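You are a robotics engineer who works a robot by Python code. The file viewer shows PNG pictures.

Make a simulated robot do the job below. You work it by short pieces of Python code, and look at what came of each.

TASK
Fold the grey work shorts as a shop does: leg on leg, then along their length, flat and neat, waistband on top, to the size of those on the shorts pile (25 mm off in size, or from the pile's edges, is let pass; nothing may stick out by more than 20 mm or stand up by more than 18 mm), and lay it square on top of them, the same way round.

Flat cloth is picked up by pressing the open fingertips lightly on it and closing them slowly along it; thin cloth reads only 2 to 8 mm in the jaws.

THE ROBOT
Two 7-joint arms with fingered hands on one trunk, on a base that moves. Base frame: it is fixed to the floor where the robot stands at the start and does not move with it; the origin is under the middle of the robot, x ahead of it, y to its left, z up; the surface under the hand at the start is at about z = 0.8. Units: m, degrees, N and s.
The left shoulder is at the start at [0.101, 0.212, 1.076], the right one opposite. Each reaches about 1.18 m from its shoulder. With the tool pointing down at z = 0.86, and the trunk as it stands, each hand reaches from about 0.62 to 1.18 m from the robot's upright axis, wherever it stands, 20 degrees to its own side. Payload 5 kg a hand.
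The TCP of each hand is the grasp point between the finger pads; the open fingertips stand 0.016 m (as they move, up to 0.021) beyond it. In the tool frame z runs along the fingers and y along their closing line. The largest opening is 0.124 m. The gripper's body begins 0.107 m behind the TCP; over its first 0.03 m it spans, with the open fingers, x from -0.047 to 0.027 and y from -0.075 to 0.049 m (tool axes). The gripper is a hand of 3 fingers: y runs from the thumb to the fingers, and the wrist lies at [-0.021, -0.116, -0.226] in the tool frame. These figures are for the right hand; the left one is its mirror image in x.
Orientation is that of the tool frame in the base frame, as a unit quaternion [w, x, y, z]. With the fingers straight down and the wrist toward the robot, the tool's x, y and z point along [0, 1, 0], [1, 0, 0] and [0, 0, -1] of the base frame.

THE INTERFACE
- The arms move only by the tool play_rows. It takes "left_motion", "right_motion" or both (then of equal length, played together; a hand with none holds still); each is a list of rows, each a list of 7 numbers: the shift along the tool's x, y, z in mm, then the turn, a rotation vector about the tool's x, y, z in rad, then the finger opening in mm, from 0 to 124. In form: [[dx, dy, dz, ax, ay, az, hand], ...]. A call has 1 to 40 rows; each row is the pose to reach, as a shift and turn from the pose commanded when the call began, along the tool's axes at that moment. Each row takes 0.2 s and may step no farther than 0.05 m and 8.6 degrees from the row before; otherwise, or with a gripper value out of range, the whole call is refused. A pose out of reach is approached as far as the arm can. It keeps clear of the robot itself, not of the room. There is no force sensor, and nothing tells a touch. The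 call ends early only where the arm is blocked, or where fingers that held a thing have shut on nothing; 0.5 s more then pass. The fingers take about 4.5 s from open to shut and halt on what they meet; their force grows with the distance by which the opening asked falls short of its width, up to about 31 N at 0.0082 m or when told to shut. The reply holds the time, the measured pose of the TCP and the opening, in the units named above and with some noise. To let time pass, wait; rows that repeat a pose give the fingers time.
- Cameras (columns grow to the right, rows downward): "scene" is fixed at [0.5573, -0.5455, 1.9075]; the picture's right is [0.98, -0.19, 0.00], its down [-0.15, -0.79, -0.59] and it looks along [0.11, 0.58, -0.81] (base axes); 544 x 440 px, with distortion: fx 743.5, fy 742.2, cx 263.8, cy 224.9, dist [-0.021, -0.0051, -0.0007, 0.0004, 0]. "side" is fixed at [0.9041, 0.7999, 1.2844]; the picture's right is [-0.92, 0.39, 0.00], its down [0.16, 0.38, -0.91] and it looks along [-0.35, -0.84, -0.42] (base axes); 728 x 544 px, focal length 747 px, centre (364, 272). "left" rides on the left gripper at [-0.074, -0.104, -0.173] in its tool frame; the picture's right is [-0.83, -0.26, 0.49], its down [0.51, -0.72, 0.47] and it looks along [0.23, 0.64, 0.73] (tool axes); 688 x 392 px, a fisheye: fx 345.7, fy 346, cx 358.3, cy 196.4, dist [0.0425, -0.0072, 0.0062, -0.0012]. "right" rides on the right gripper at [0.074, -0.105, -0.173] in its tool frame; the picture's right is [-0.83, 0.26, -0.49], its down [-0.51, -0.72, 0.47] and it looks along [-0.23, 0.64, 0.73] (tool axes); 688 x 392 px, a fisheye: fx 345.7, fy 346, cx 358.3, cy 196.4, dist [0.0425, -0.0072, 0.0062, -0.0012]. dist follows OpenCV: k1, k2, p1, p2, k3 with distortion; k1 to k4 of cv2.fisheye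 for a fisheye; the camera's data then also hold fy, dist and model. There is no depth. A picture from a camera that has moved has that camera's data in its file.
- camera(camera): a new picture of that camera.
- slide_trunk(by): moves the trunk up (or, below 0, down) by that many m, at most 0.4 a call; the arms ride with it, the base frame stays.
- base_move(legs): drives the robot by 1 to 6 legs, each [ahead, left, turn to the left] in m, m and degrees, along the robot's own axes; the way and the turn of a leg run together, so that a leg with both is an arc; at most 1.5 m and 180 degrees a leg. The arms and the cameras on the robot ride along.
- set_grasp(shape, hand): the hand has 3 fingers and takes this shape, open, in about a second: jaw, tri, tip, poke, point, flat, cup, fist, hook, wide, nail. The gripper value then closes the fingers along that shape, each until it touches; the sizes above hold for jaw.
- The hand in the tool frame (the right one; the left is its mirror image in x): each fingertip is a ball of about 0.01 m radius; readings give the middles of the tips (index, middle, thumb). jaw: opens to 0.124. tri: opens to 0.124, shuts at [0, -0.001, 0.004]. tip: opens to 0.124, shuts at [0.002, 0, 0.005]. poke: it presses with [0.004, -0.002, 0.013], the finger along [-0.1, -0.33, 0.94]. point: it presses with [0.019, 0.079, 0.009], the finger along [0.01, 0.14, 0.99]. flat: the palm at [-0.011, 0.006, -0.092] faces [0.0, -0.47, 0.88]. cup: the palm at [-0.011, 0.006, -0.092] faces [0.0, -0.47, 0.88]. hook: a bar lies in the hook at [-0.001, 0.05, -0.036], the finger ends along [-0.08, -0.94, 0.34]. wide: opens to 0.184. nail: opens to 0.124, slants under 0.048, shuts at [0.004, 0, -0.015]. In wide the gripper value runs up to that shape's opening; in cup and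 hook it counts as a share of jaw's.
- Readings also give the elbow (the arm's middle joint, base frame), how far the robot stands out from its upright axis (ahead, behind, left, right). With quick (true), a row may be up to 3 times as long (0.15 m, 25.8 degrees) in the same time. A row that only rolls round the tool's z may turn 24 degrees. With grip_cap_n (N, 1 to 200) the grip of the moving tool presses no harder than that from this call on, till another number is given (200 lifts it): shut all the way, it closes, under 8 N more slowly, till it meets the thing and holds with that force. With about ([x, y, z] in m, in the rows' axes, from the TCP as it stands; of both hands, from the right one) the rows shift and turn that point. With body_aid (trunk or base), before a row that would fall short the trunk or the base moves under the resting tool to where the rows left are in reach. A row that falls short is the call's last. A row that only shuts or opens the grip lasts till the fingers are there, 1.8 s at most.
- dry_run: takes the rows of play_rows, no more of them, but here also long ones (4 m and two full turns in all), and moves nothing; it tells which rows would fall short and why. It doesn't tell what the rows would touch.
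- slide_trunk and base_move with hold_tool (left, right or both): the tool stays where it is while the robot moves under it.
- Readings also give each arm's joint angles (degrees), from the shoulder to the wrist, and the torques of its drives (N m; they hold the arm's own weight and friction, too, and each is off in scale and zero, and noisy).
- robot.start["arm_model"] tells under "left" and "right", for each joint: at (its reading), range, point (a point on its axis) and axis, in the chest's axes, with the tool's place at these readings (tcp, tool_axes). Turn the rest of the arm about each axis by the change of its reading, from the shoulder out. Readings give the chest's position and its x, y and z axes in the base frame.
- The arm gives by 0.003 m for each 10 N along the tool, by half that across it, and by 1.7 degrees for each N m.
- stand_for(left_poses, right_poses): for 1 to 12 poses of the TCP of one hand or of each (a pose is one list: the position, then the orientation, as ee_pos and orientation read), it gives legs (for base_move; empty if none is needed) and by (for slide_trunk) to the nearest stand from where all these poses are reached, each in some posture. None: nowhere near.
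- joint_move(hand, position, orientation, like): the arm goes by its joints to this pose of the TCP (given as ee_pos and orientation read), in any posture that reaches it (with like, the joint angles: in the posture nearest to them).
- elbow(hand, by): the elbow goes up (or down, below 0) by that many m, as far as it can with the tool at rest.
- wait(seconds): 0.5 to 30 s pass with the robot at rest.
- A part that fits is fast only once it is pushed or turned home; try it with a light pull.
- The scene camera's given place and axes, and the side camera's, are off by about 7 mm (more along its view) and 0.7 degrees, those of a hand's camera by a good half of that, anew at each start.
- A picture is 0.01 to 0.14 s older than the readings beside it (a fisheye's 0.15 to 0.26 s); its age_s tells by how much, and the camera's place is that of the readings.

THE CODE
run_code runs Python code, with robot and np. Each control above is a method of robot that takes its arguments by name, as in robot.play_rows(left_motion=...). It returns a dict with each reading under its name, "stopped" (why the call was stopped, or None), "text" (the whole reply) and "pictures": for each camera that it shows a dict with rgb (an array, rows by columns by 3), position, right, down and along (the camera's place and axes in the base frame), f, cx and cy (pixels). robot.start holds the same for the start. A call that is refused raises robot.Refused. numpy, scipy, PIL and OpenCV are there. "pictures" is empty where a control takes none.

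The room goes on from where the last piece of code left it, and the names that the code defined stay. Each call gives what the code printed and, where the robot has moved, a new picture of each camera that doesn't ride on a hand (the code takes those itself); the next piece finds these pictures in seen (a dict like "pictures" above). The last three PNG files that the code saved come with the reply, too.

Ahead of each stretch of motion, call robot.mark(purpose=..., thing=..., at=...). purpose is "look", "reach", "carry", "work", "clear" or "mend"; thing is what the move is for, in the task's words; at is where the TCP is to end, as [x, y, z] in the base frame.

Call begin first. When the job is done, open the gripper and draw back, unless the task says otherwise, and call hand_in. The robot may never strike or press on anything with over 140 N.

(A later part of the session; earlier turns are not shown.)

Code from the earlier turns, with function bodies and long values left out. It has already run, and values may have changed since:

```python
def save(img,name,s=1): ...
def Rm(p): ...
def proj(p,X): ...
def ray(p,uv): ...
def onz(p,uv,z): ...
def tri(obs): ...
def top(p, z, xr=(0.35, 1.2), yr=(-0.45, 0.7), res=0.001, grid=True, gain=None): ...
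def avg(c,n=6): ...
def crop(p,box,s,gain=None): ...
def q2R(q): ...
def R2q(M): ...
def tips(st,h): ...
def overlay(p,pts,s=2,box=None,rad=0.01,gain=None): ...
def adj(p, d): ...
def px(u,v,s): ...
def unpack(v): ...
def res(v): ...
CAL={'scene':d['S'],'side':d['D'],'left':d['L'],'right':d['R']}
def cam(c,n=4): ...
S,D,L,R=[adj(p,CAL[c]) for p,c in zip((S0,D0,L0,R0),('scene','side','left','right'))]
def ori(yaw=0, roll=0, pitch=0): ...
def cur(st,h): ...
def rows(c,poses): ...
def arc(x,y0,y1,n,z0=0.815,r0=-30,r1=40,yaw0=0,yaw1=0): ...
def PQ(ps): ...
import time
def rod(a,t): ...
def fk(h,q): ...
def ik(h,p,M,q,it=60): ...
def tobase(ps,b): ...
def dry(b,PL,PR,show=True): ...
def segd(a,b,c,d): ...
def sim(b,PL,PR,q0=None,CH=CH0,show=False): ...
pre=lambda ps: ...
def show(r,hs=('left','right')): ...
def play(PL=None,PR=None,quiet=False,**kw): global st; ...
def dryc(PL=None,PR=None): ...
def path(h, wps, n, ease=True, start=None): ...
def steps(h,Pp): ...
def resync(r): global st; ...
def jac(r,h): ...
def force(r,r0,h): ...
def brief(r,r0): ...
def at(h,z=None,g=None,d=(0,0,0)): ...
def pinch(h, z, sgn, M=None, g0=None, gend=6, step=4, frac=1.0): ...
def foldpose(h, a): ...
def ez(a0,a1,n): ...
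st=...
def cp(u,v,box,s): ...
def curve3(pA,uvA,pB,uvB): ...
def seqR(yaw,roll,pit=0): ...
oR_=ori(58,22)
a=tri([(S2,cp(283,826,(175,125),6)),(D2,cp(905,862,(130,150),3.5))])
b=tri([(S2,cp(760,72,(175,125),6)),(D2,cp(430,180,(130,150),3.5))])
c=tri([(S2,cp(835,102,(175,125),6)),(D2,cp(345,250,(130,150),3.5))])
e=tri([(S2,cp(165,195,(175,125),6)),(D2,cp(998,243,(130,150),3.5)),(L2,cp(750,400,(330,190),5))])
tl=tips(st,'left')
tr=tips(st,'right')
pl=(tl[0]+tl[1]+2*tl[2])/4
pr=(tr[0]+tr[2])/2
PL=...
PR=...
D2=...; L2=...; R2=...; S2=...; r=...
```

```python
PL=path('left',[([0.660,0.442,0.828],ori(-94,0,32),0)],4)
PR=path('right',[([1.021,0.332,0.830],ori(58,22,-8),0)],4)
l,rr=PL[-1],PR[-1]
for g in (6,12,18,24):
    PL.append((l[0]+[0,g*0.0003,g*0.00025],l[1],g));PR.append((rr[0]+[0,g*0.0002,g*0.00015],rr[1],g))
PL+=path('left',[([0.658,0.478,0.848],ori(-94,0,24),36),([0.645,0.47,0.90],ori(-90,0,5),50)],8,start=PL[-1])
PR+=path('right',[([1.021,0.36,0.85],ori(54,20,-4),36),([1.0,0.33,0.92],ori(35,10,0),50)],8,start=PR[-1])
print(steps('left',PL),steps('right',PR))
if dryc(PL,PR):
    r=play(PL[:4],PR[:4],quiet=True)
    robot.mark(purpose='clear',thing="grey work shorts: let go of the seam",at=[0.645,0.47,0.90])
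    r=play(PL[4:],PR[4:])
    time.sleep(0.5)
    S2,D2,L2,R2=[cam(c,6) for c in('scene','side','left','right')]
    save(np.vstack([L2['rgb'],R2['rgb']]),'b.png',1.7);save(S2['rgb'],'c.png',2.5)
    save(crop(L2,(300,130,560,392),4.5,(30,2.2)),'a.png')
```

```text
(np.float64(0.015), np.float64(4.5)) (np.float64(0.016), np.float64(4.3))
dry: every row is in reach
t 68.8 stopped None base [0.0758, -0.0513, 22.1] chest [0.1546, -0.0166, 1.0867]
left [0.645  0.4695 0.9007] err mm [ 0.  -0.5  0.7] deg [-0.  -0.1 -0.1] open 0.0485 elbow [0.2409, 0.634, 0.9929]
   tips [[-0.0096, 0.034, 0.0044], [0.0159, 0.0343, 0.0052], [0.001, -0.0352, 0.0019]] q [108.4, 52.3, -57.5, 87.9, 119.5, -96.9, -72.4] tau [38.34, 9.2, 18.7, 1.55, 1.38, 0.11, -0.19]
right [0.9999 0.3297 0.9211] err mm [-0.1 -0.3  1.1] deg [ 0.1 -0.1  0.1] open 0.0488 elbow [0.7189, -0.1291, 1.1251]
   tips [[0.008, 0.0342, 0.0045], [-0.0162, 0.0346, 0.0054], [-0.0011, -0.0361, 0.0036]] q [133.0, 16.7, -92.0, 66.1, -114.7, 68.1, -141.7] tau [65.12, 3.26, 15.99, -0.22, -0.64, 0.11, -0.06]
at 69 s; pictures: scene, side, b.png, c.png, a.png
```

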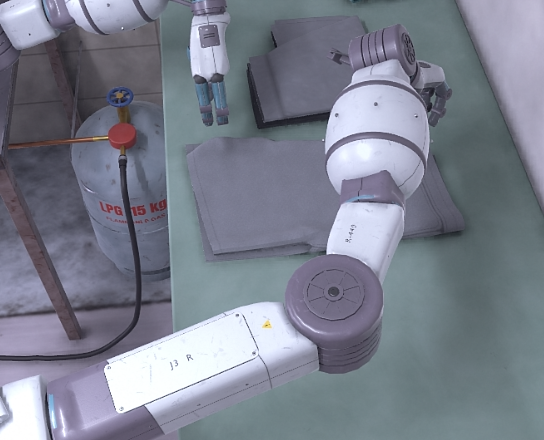

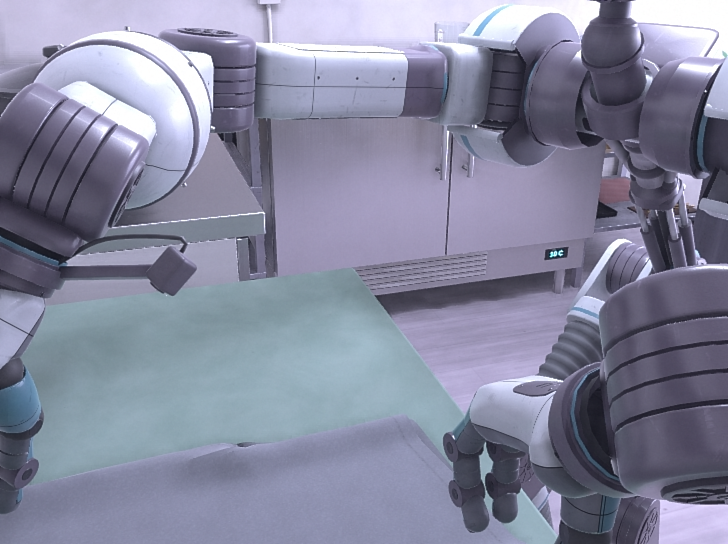

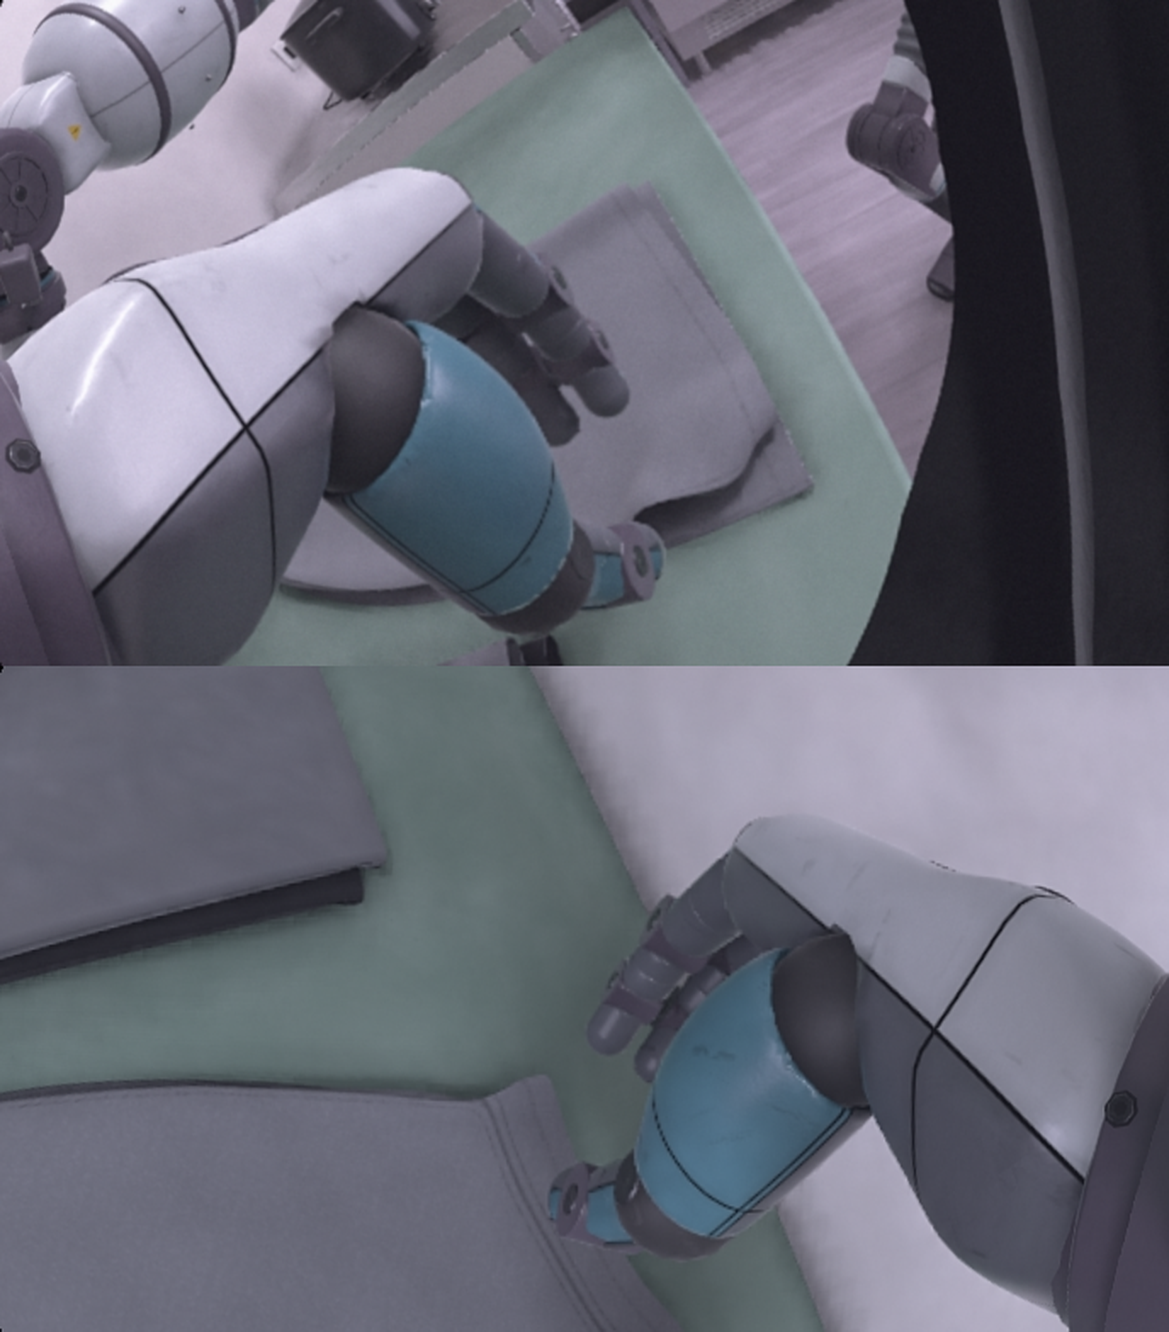

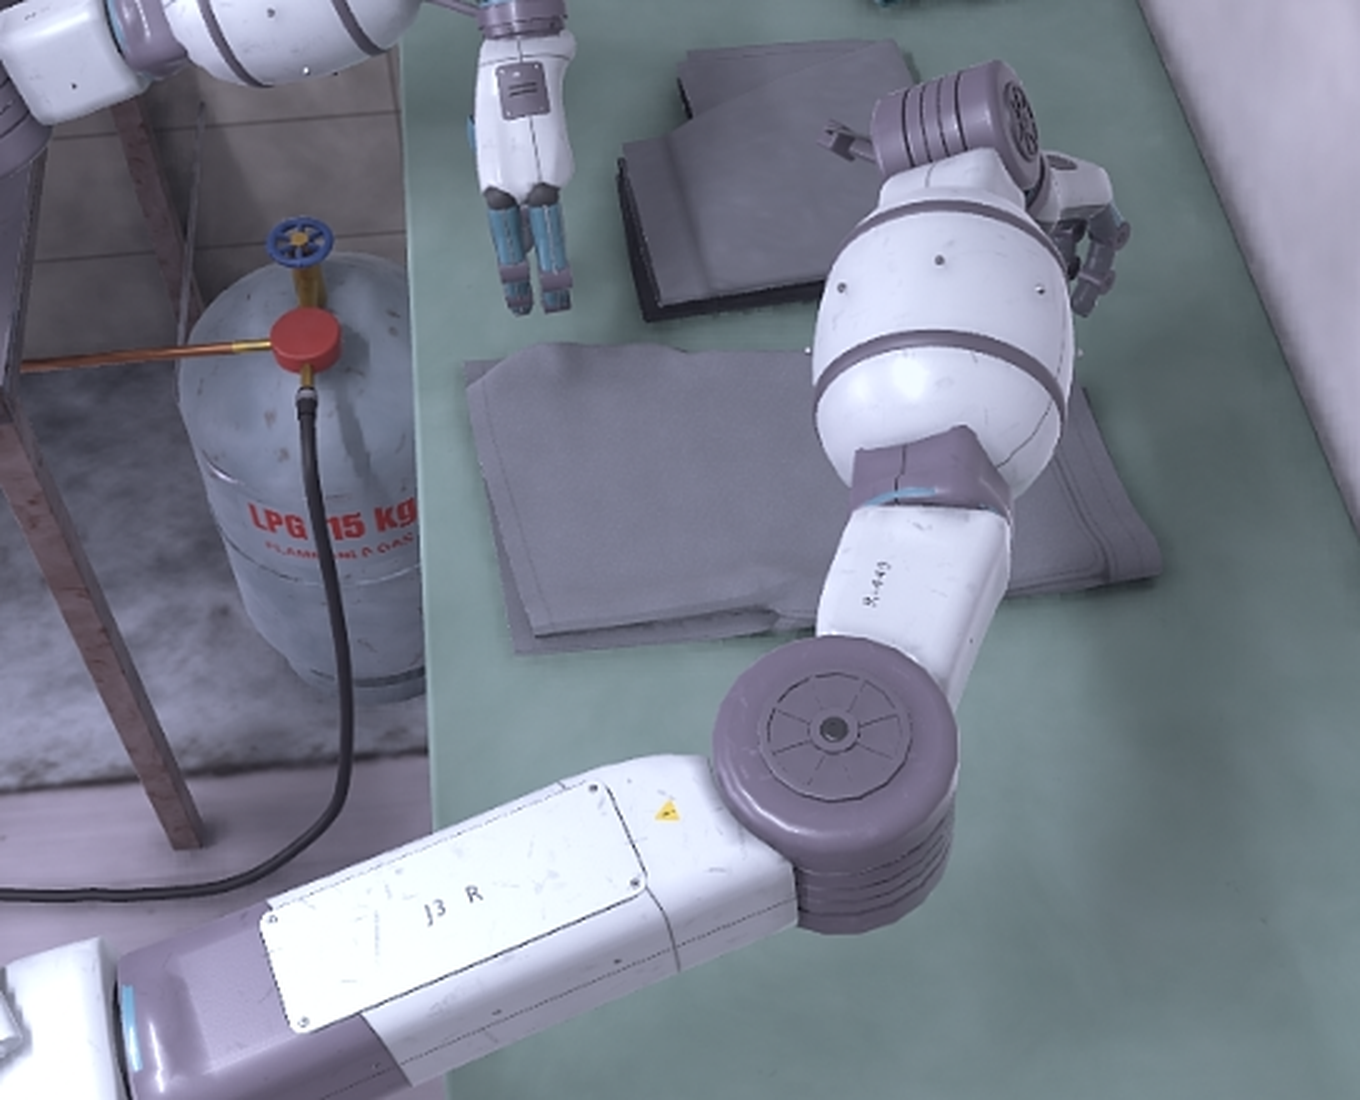

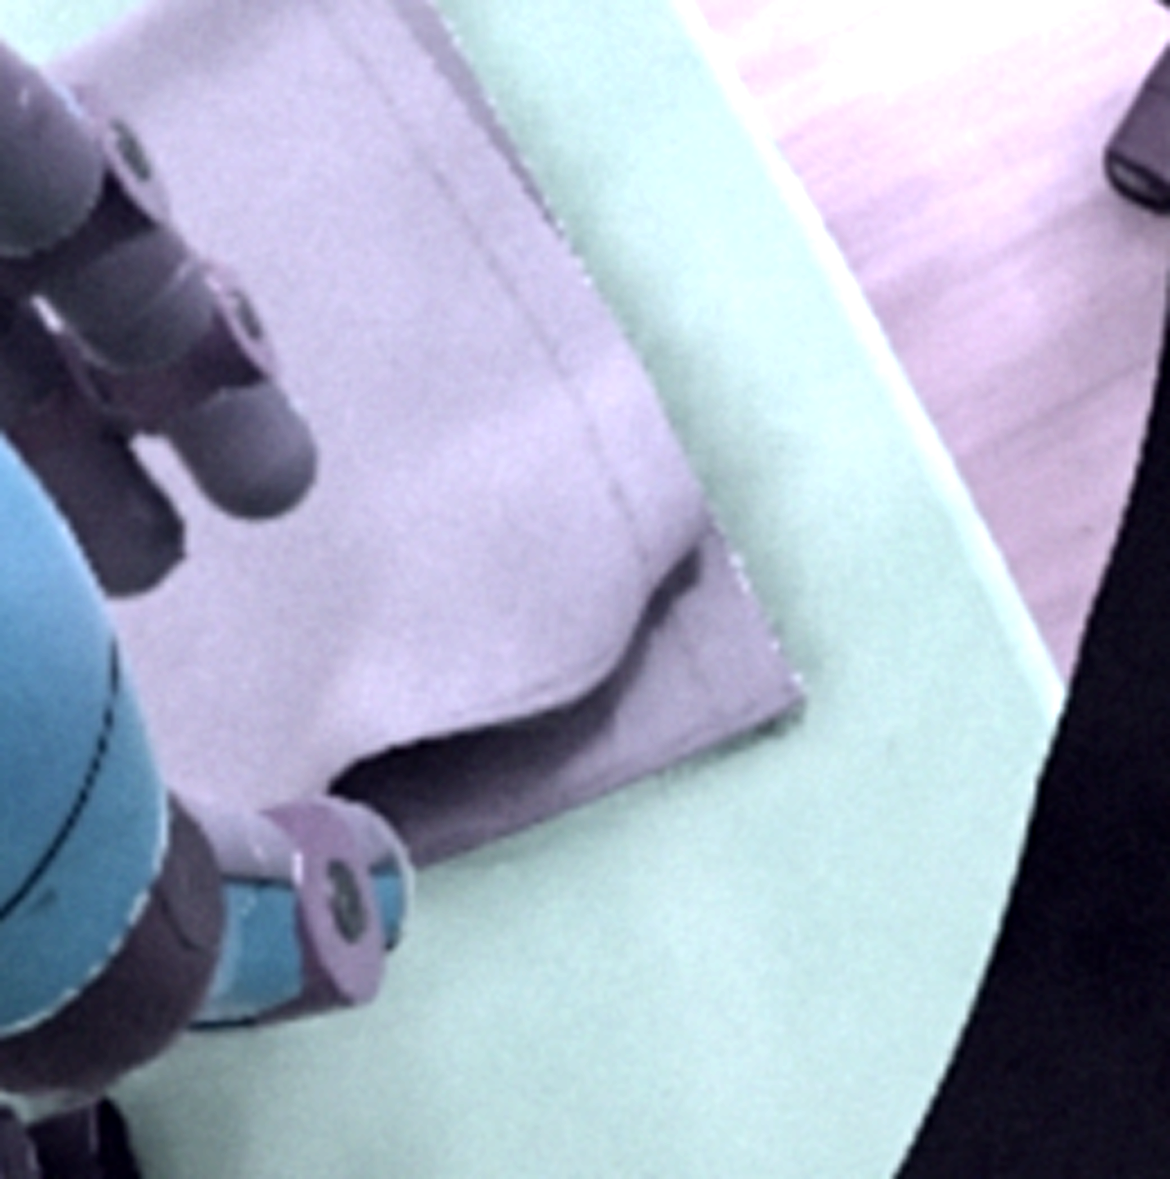

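```python
save(crop(S2,(175,125,325,200),9,(60,2.5)),'c.png')
eL=[cp(u,v,(300,130),4.5) for u,v in[(712,520),(690,548),(650,590),(630,645),(590,690),(480,720),(400,745),(335,775)]]
eS=[px(u,v,2.5) for u,v in[(467,388),(485,373),(505,358),(530,347),(545,343),(570,344),(600,346)]]
print(curve3(L2,eL,S2,eS))
a=top(S2,0.807,xr=(0.52,1.12),yr=(0.1,0.55),res=0.0007,gain=(20,1.7));b=top(R2,0.807,xr=(0.52,1.12),yr=(0.1,0.55),res=0.0007,gain=(20,1.7))
save(np.hstack([a,b]),'a.png')
save(crop(S2,(390,150,480,250),9,(50,2.5)),'b.png')
```

```text
[[0.588 0.436 0.814 0.   ]
 [0.593 0.439 0.815 0.   ]
 [0.603 0.444 0.818 0.   ]
 [0.611 0.451 0.817 0.   ]
 [0.62  0.456 0.818 0.   ]
 [0.638 0.456 0.827 0.   ]
 [0.652 0.455 0.831 0.   ]
 [0.666 0.454 0.829 0.   ]]
at 69 s; pictures: c.png, a.png, b.png
```

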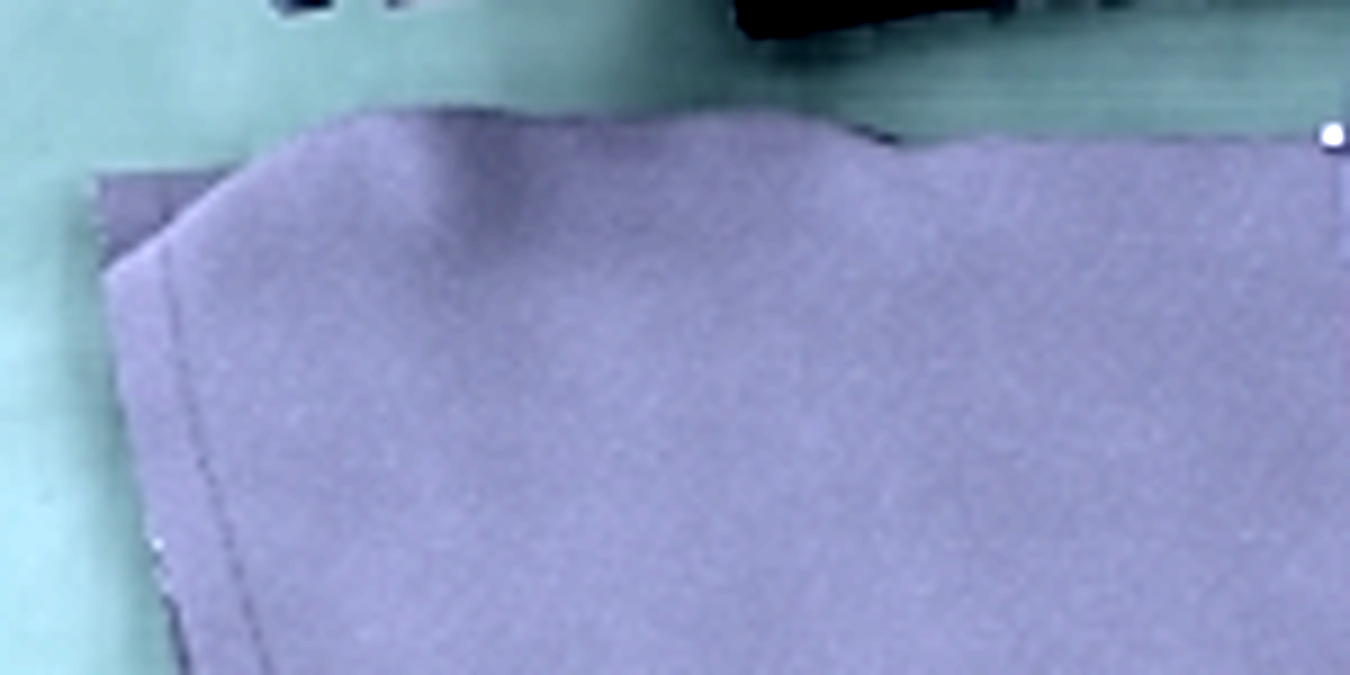

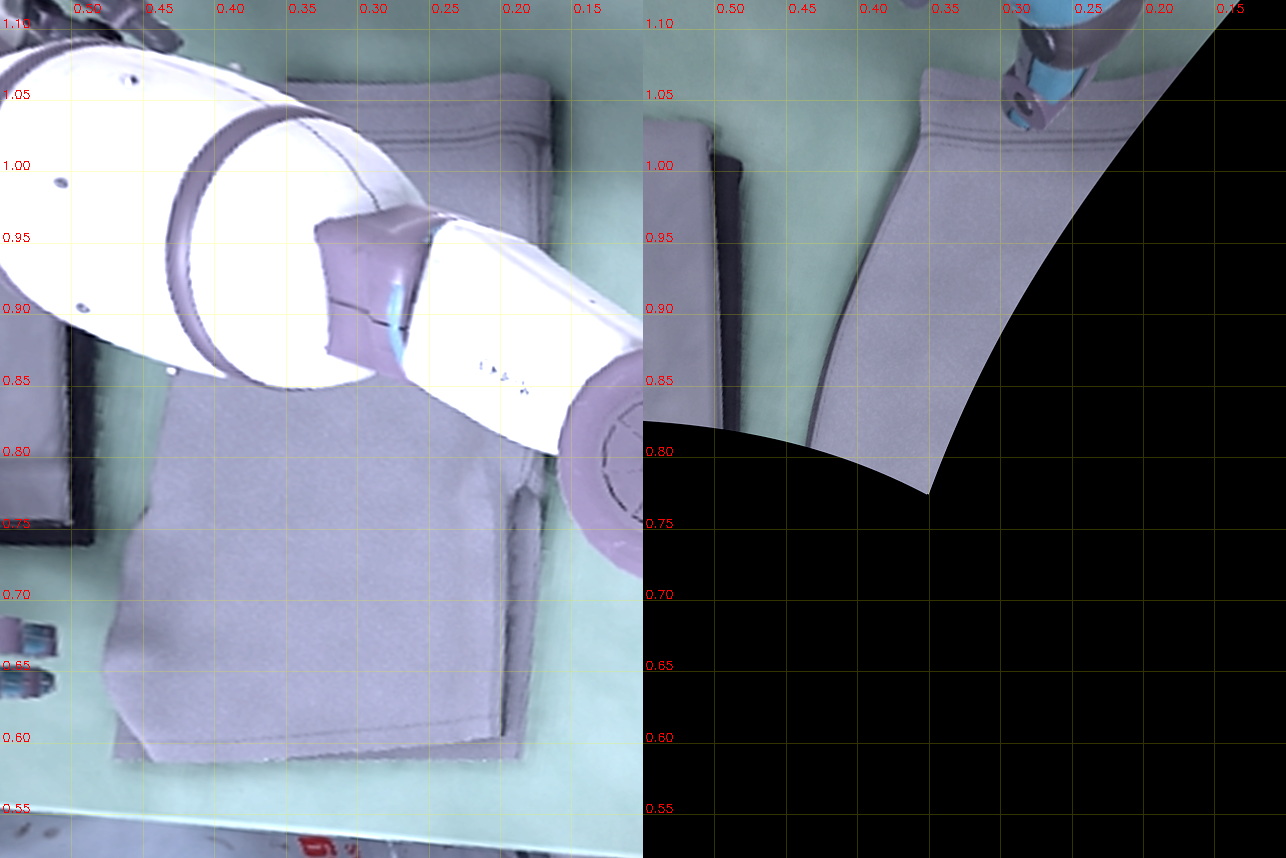

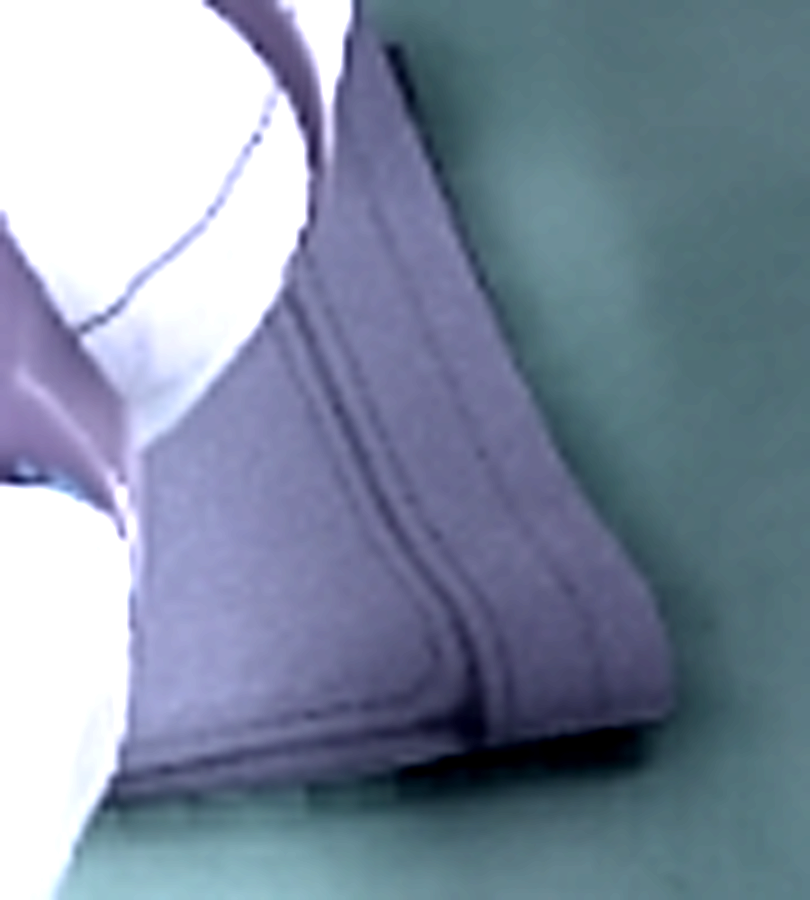

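```python
def thumbpose(pt,M,g):
    return (np.array(pt,float)-M@[0,-(g/2000+0.0105),0.003],M,g)
Mth=ori(-78,0,44)
e0=thumbpose([0.660,0.487,0.8175],Mth,36)
PL=path('left',[(e0[0]+[0,0.005,0.025],ori(-82,0,34),40),e0],10)
print(steps('left',PL),e0[0])
tL=PL+[thumbpose([0.668,0.44,0.8175],Mth,36),thumbpose([0.62,0.445,0.83],Mth,36),thumbpose([0.58,0.49,0.83],Mth,36)]
if dryc(tL):
    robot.mark(purpose='mend',thing="grey work shorts: tucked hem corner of the top leg",at=[float(a) for a in e0[0]])
    Lb=L2;Sb=S2
    r=play(PL)
    L2=cam('left',10)
    save(crop(L2,(250,150,560,392),4.5,(15,2.6)),'a.png')
```

```text
(np.float64(0.009), np.float64(5.4)) [0.66382915 0.46898525 0.83945578]
dry: every row is in reach
t 71.2 stopped None base [0.0759, -0.0513, 22.1] chest [0.1546, -0.0163, 1.0883]
left [0.6638 0.4693 0.8401] err mm [-0.   0.3  0.6] deg [-0.  -0.  -0.1] open 0.0368 elbow [0.2018, 0.619, 0.902]
   tips [[-0.0068, 0.0278, 0.0046], [0.0152, 0.028, 0.0048], [0.0001, -0.029, 0.0027]] q [88.9, 51.9, -47.6, 75.9, 146.4, -86.3, -84.8] tau [37.25, 18.31, 18.35, 4.81, 2.04, -0.02, -0.11]
right [1.0002 0.3299 0.9206] err mm [ 0.2 -0.1  0.6] deg [0.  0.  0.1] open 0.049 elbow [0.7189, -0.128, 1.1259]
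   tips [[0.008, 0.0342, 0.0045], [-0.0162, 0.0346, 0.0054], [-0.0011, -0.0361, 0.0036]] q [132.9, 16.6, -92.0, 65.9, -114.7, 68.1, -141.9] tau [65.96, 2.94, 15.17, 0.32, -0.78, -0.02, -0.18]
at 71 s; pictures: scene, side, a.png
```

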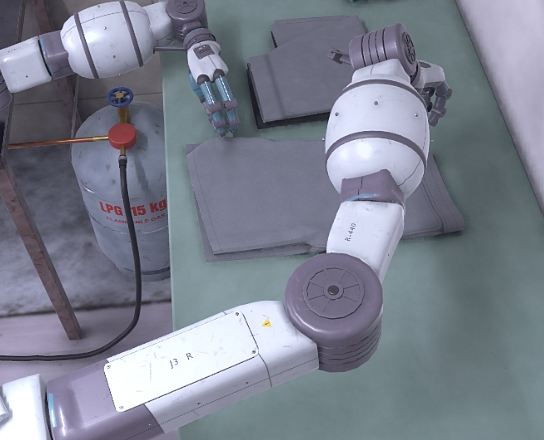

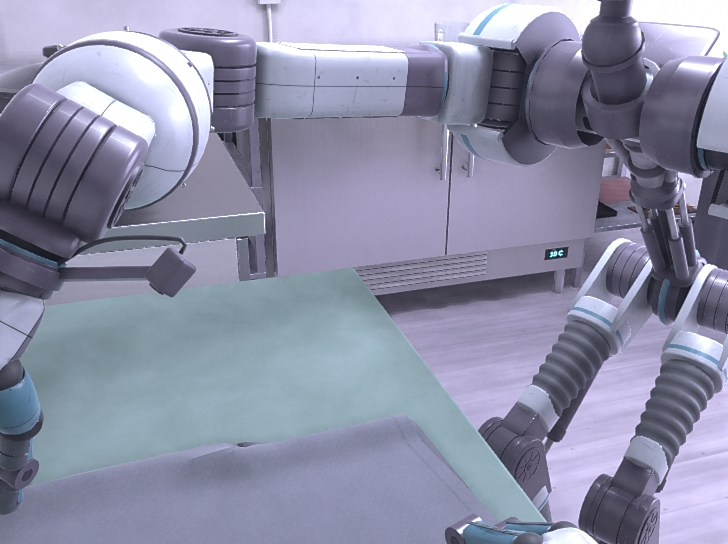

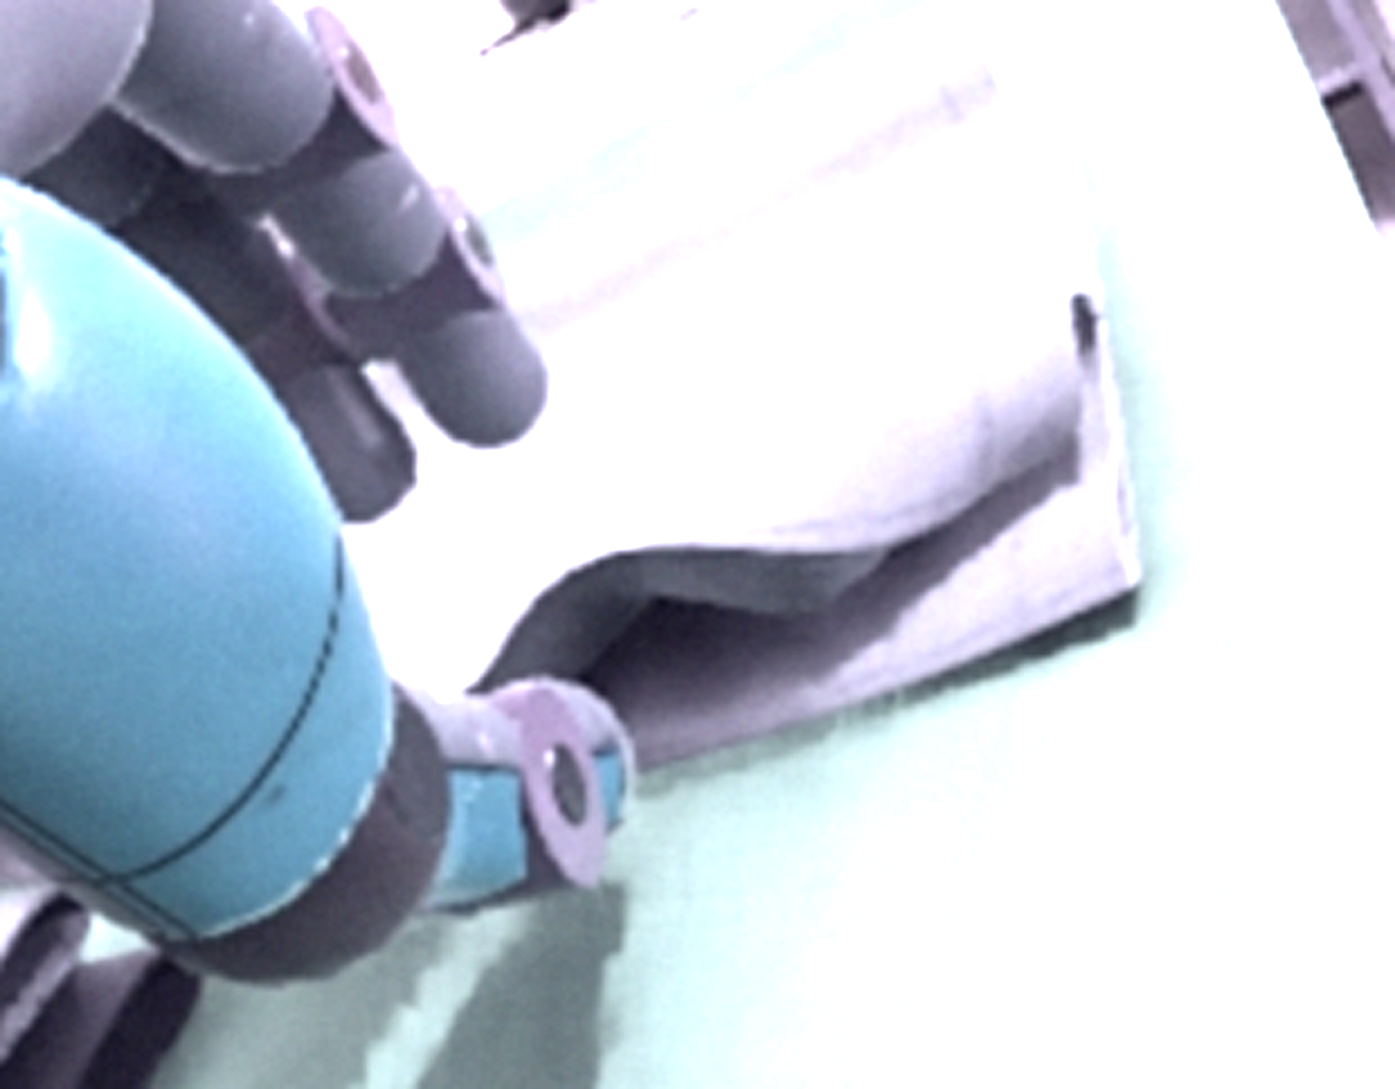

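```python
save(crop(L2,(330,180,530,350),7,(20,1.5)),'a.png');save(L2['rgb'],'b.png',2)
b3=(250,150)
print(tri([(L2,cp(1138,585,b3,4.5)),(Lb,cp(805,700,(300,130),4.5))]))
eL3=[cp(u,v,b3,4.5) for u,v in[(1080,400),(980,480),(890,545),(800,552),(700,548),(620,552),(550,595),(480,685)]]
print(curve3(L2,eL3,Sb,eS))
print(onz(L2,[cp(830,612,b3,4.5),cp(655,595,b3,4.5),cp(1085,300,b3,4.5)],0.807))
```

```text
(array([0.58812199, 0.46854819, 0.79857919]), [array([-0.7,  0.5]), array([ 0.4, -0.4])])
[[0.588 0.438 0.812 0.   ]
 [0.603 0.45  0.812 0.   ]
 [0.616 0.458 0.813 0.   ]
 [0.627 0.46  0.818 0.   ]
 [0.639 0.459 0.824 0.   ]
 [0.65  0.458 0.828 0.   ]
 [0.663 0.458 0.826 0.   ]
 [0.681 0.46  0.818 0.   ]]
[[0.62864381 0.45748588 0.807     ]
 [0.66612598 0.42644015 0.807     ]
 [0.58857294 0.38739835 0.807     ]]
at 71 s; pictures: a.png, b.png
```

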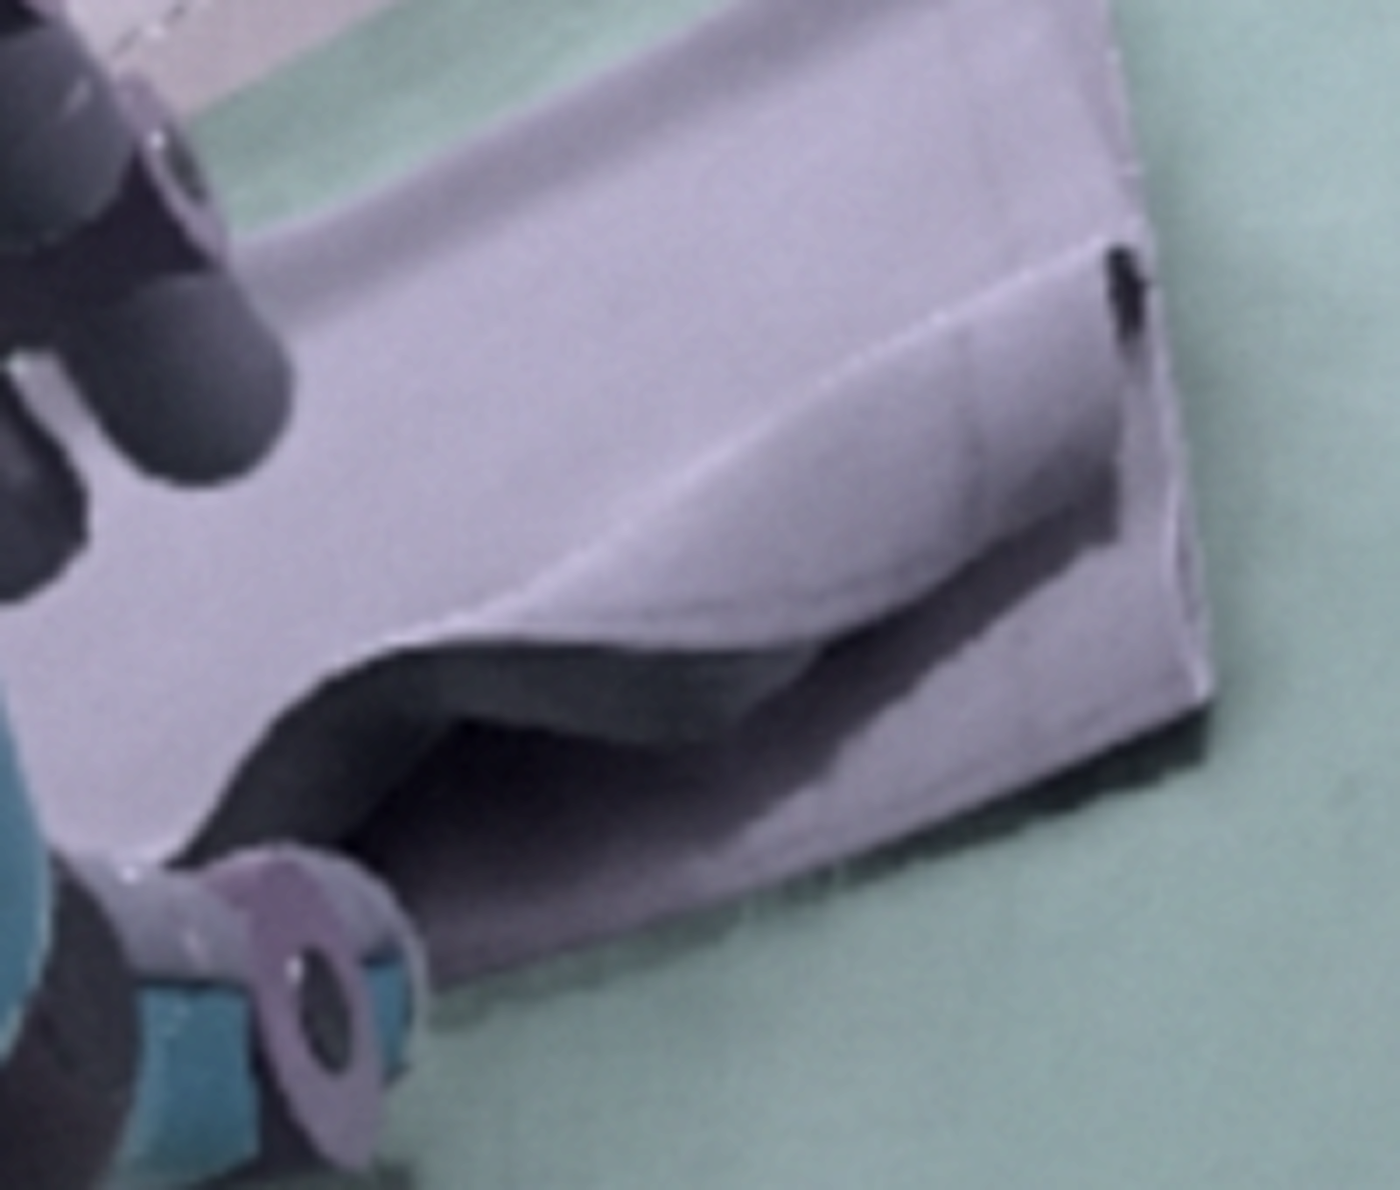

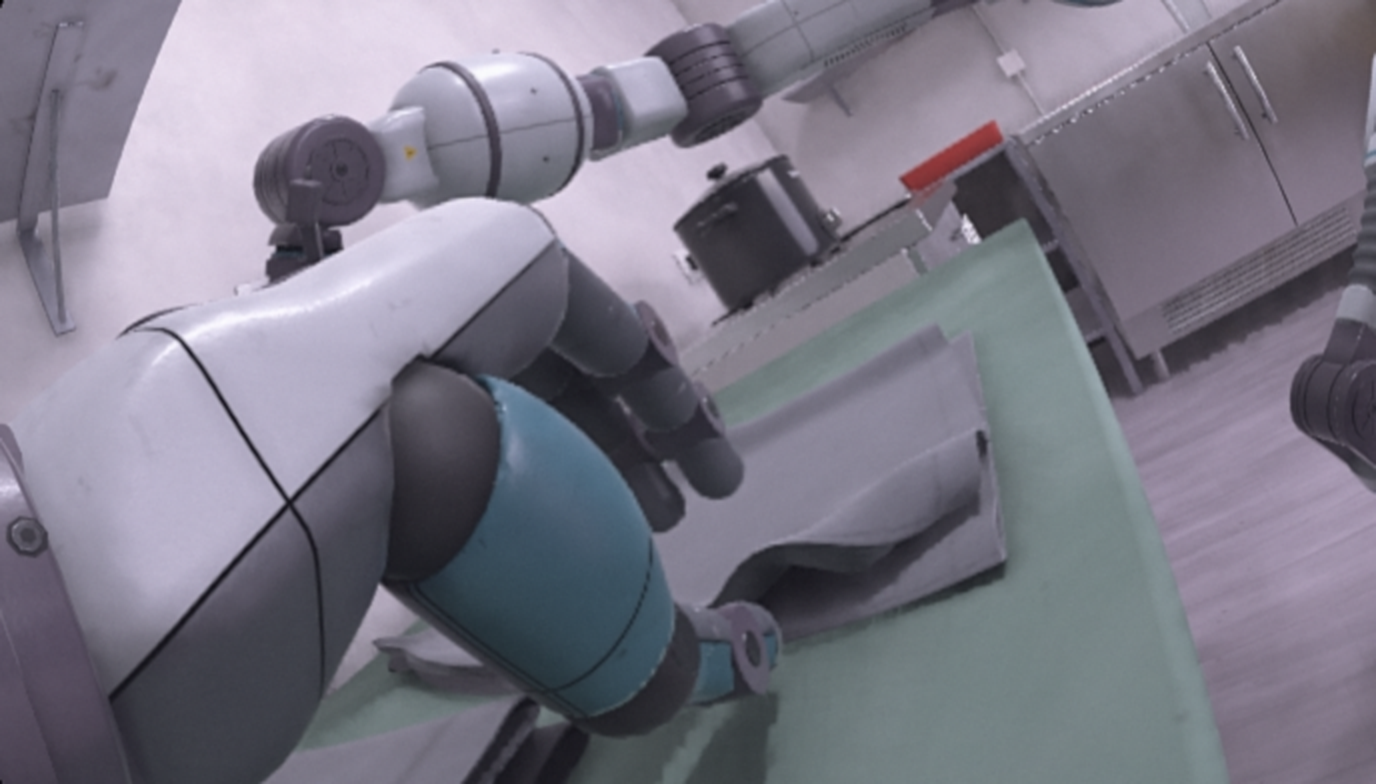

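```python
PL=path('left',[thumbpose([0.661,0.462,0.8165],Mth,36),thumbpose([0.660,0.440,0.8185],Mth,36),thumbpose([0.645,0.432,0.830],Mth,36),thumbpose([0.618,0.440,0.838],Mth,36)],12)
print(steps('left',PL))
r=play(PL)
L2=cam('left',6);S2=cam('scene',6)
save(crop(L2,(300,160,530,350),6,(20,1.5)),'a.png');save(crop(S2,(175,110,295,200),9,(50,2.2)),'c.png')
```

```text
(np.float64(0.011), np.float64(0.0))
t 74.0 stopped None base [0.0758, -0.0513, 22.1] chest [0.1548, -0.0164, 1.0874]
left [0.6219 0.4218 0.8607] err mm [ 0.1 -0.2  0.7] deg [ 0.1 -0.  -0.1] open 0.0368 elbow [0.152, 0.6321, 0.911]
   tips [[-0.0068, 0.0278, 0.0046], [0.0152, 0.028, 0.0048], [0.0001, -0.029, 0.0027]] q [85.2, 57.9, -46.8, 89.6, 148.7, -78.6, -82.1] tau [33.37, 19.49, 19.06, 4.2, 1.86, 0.24, -0.09]
right [1.0001 0.3298 0.9208] err mm [ 0.1 -0.2  0.8] deg [0.  0.  0.1] open 0.049 elbow [0.7191, -0.1281, 1.1251]
   tips [[0.008, 0.0342, 0.0045], [-0.0162, 0.0346, 0.0054], [-0.0011, -0.0361, 0.0036]] q [133.0, 16.6, -92.0, 65.9, -114.7, 68.1, -141.9] tau [65.94, 4.3, 15.29, -0.67, -0.83, -0.04, -0.03]
at 74 s; pictures: scene, side, a.png, c.png
```

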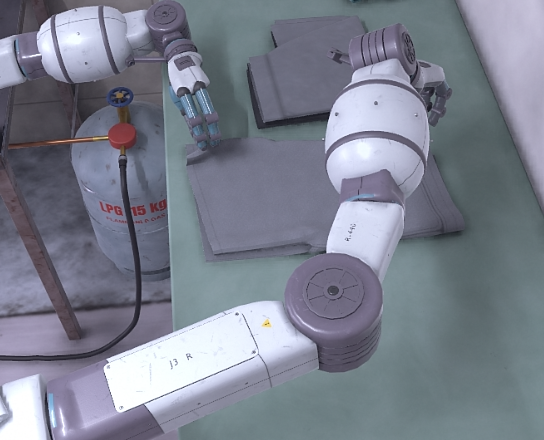

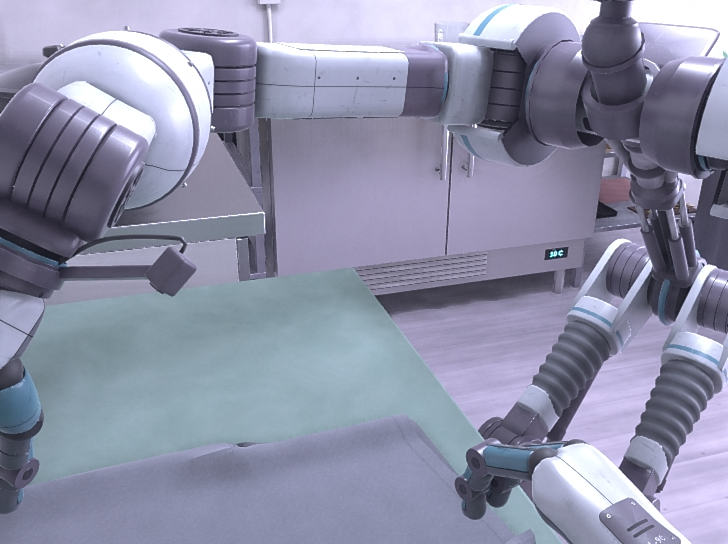

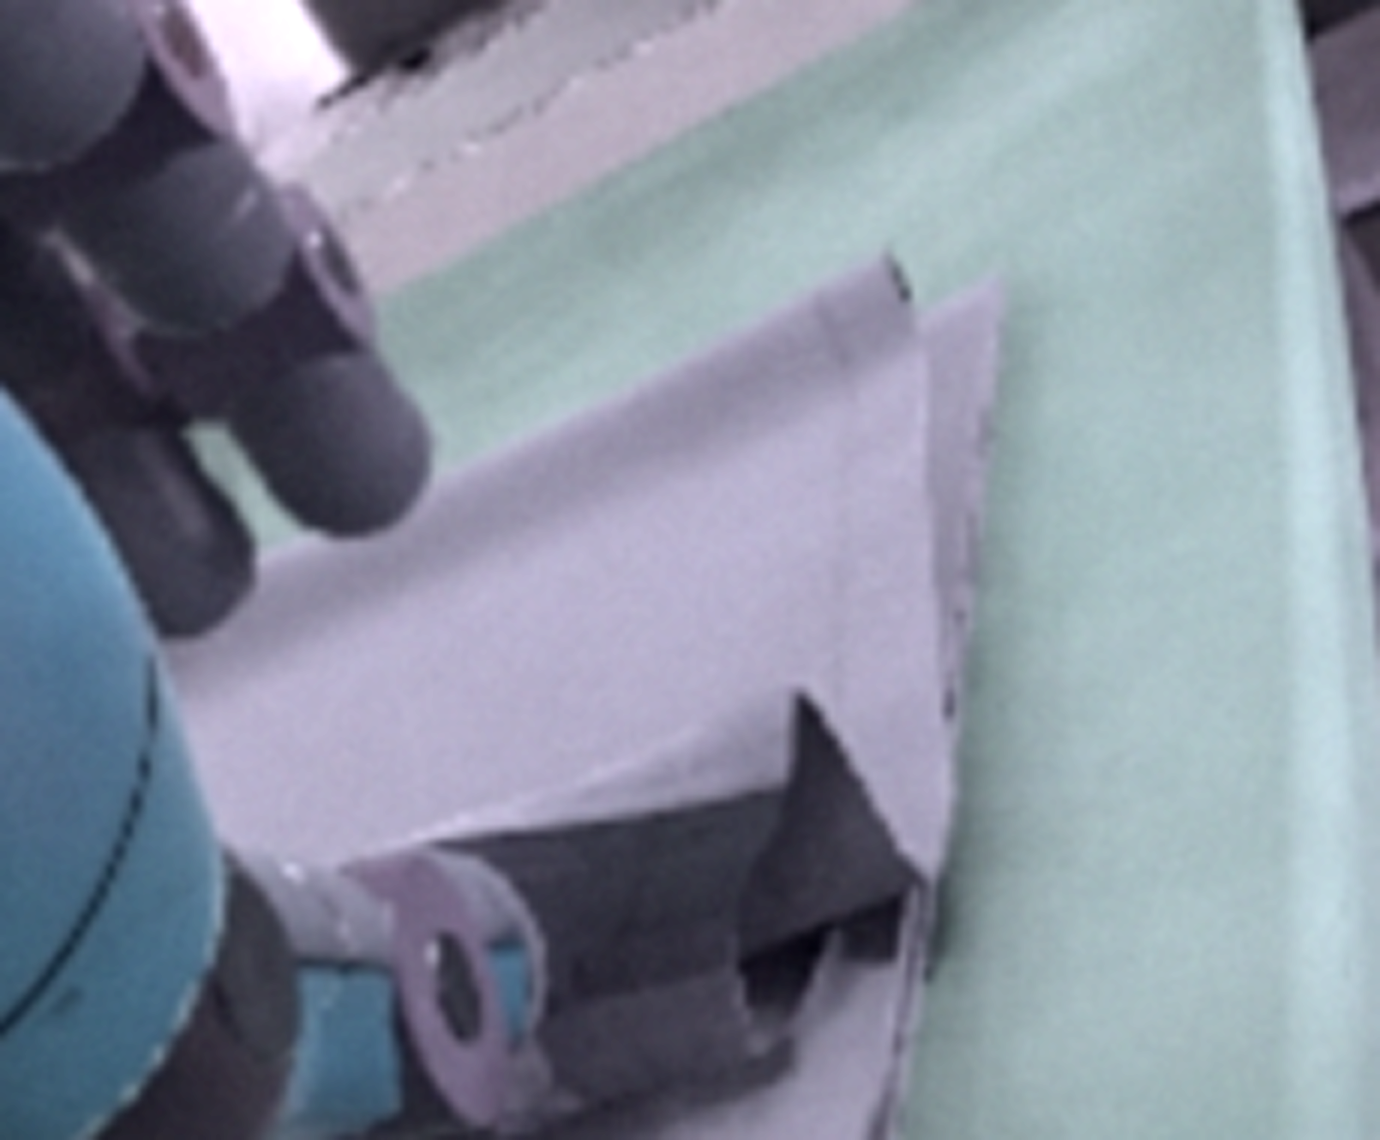

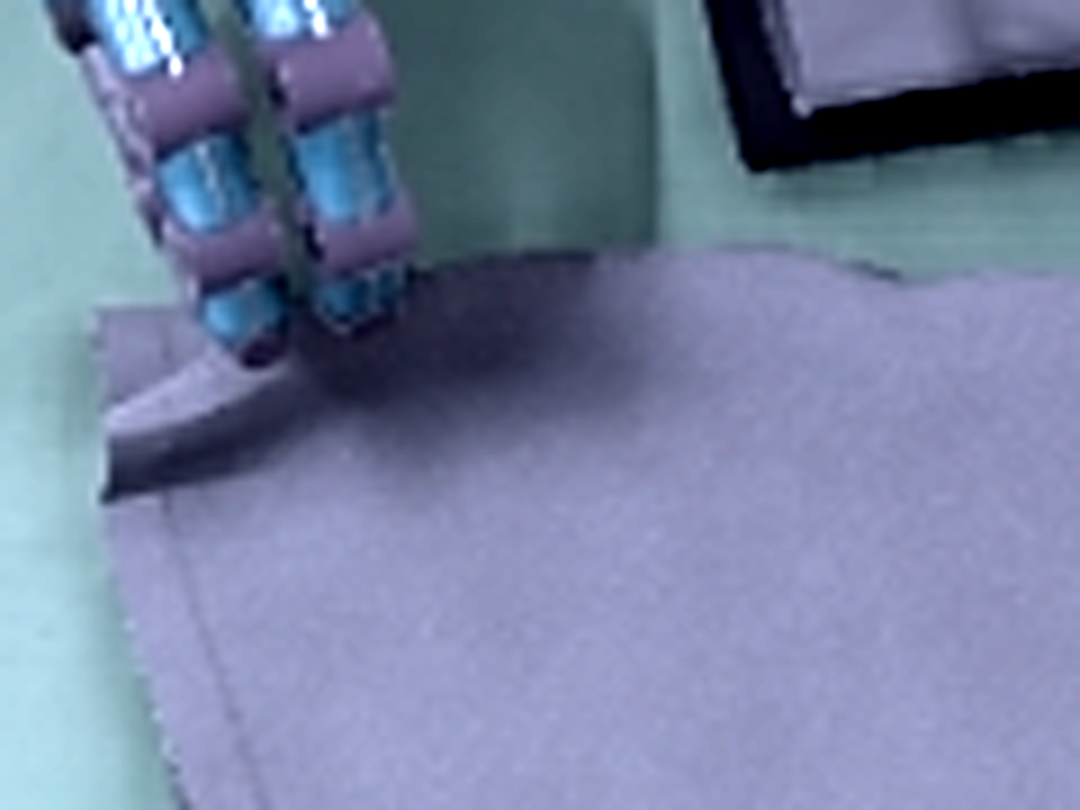

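```python
b4=(300,160);bs=(175,110)
print('seam end',tri([(L2,cp(785,788,b4,6)),(S2,cp(105,413,bs,9))]))
print('back peak',tri([(L2,cp(800,690,b4,6)),(S2,cp(108,437,bs,9))]))
print('back foot',tri([(L2,cp(930,880,b4,6)),(S2,cp(102,498,bs,9))]))
print(curve3(L2,[cp(u,v,b4,6) for u,v in[(785,788),(680,802),(560,820),(450,838)]],S2,[cp(u,v,bs,9) for u,v in[(105,413),(160,385),(215,345),(260,320)]]))
print(tips(st,'left').round(4))
print(onz(L2,[cp(770,1070,b4,6),cp(560,1100,b4,6)],0.807))
print('shelf bracket foot',tri([(L2,(0,0))]*0+[(L,px(95,215,2)),(adj(robot.start['pictures']['left'],CAL['left']),px(95,215,2))]) if False else '')
dd=ray(L,px(95,215,2))[0];print(L['position']+dd*(1.27-L['position'][0])/dd[0]);dd=ray(L,px(25,165,2))[0];print(L['position']+dd*(1.27-L['position'][0])/dd[0],dd)
save(L2['rgb'],'b.png',2)
```

```text
seam end (array([0.58651707, 0.41986136, 0.83005813]), [array([-0.6,  0.1]), array([-0.1,  0.1])])
back peak (array([0.58525197, 0.40876002, 0.83427215]), [array([-2.1,  0.6]), array([-0.6,  0.4])])
back foot (array([0.58242973, 0.41283426, 0.81051082]), [array([-1.9,  0.6]), array([-0.5,  0.4])])
[[0.587 0.42  0.83  0.001]
 [0.596 0.421 0.834 0.   ]
 [0.607 0.424 0.838 0.   ]
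 [0.617 0.427 0.842 0.   ]]
[[0.62   0.3977 0.8767]
 [0.6416 0.4019 0.8767]
 [0.6181 0.4404 0.8386]]
[[0.59872916 0.43104225 0.807     ]
 [0.62581574 0.42410473 0.807     ]]
shelf bracket foot 
[1.27       1.03263927 1.26180599]
[1.27       1.03443048 1.37755085] [0.74188382 0.65649432 0.13646831]
at 74 s; pictures: b.png
```

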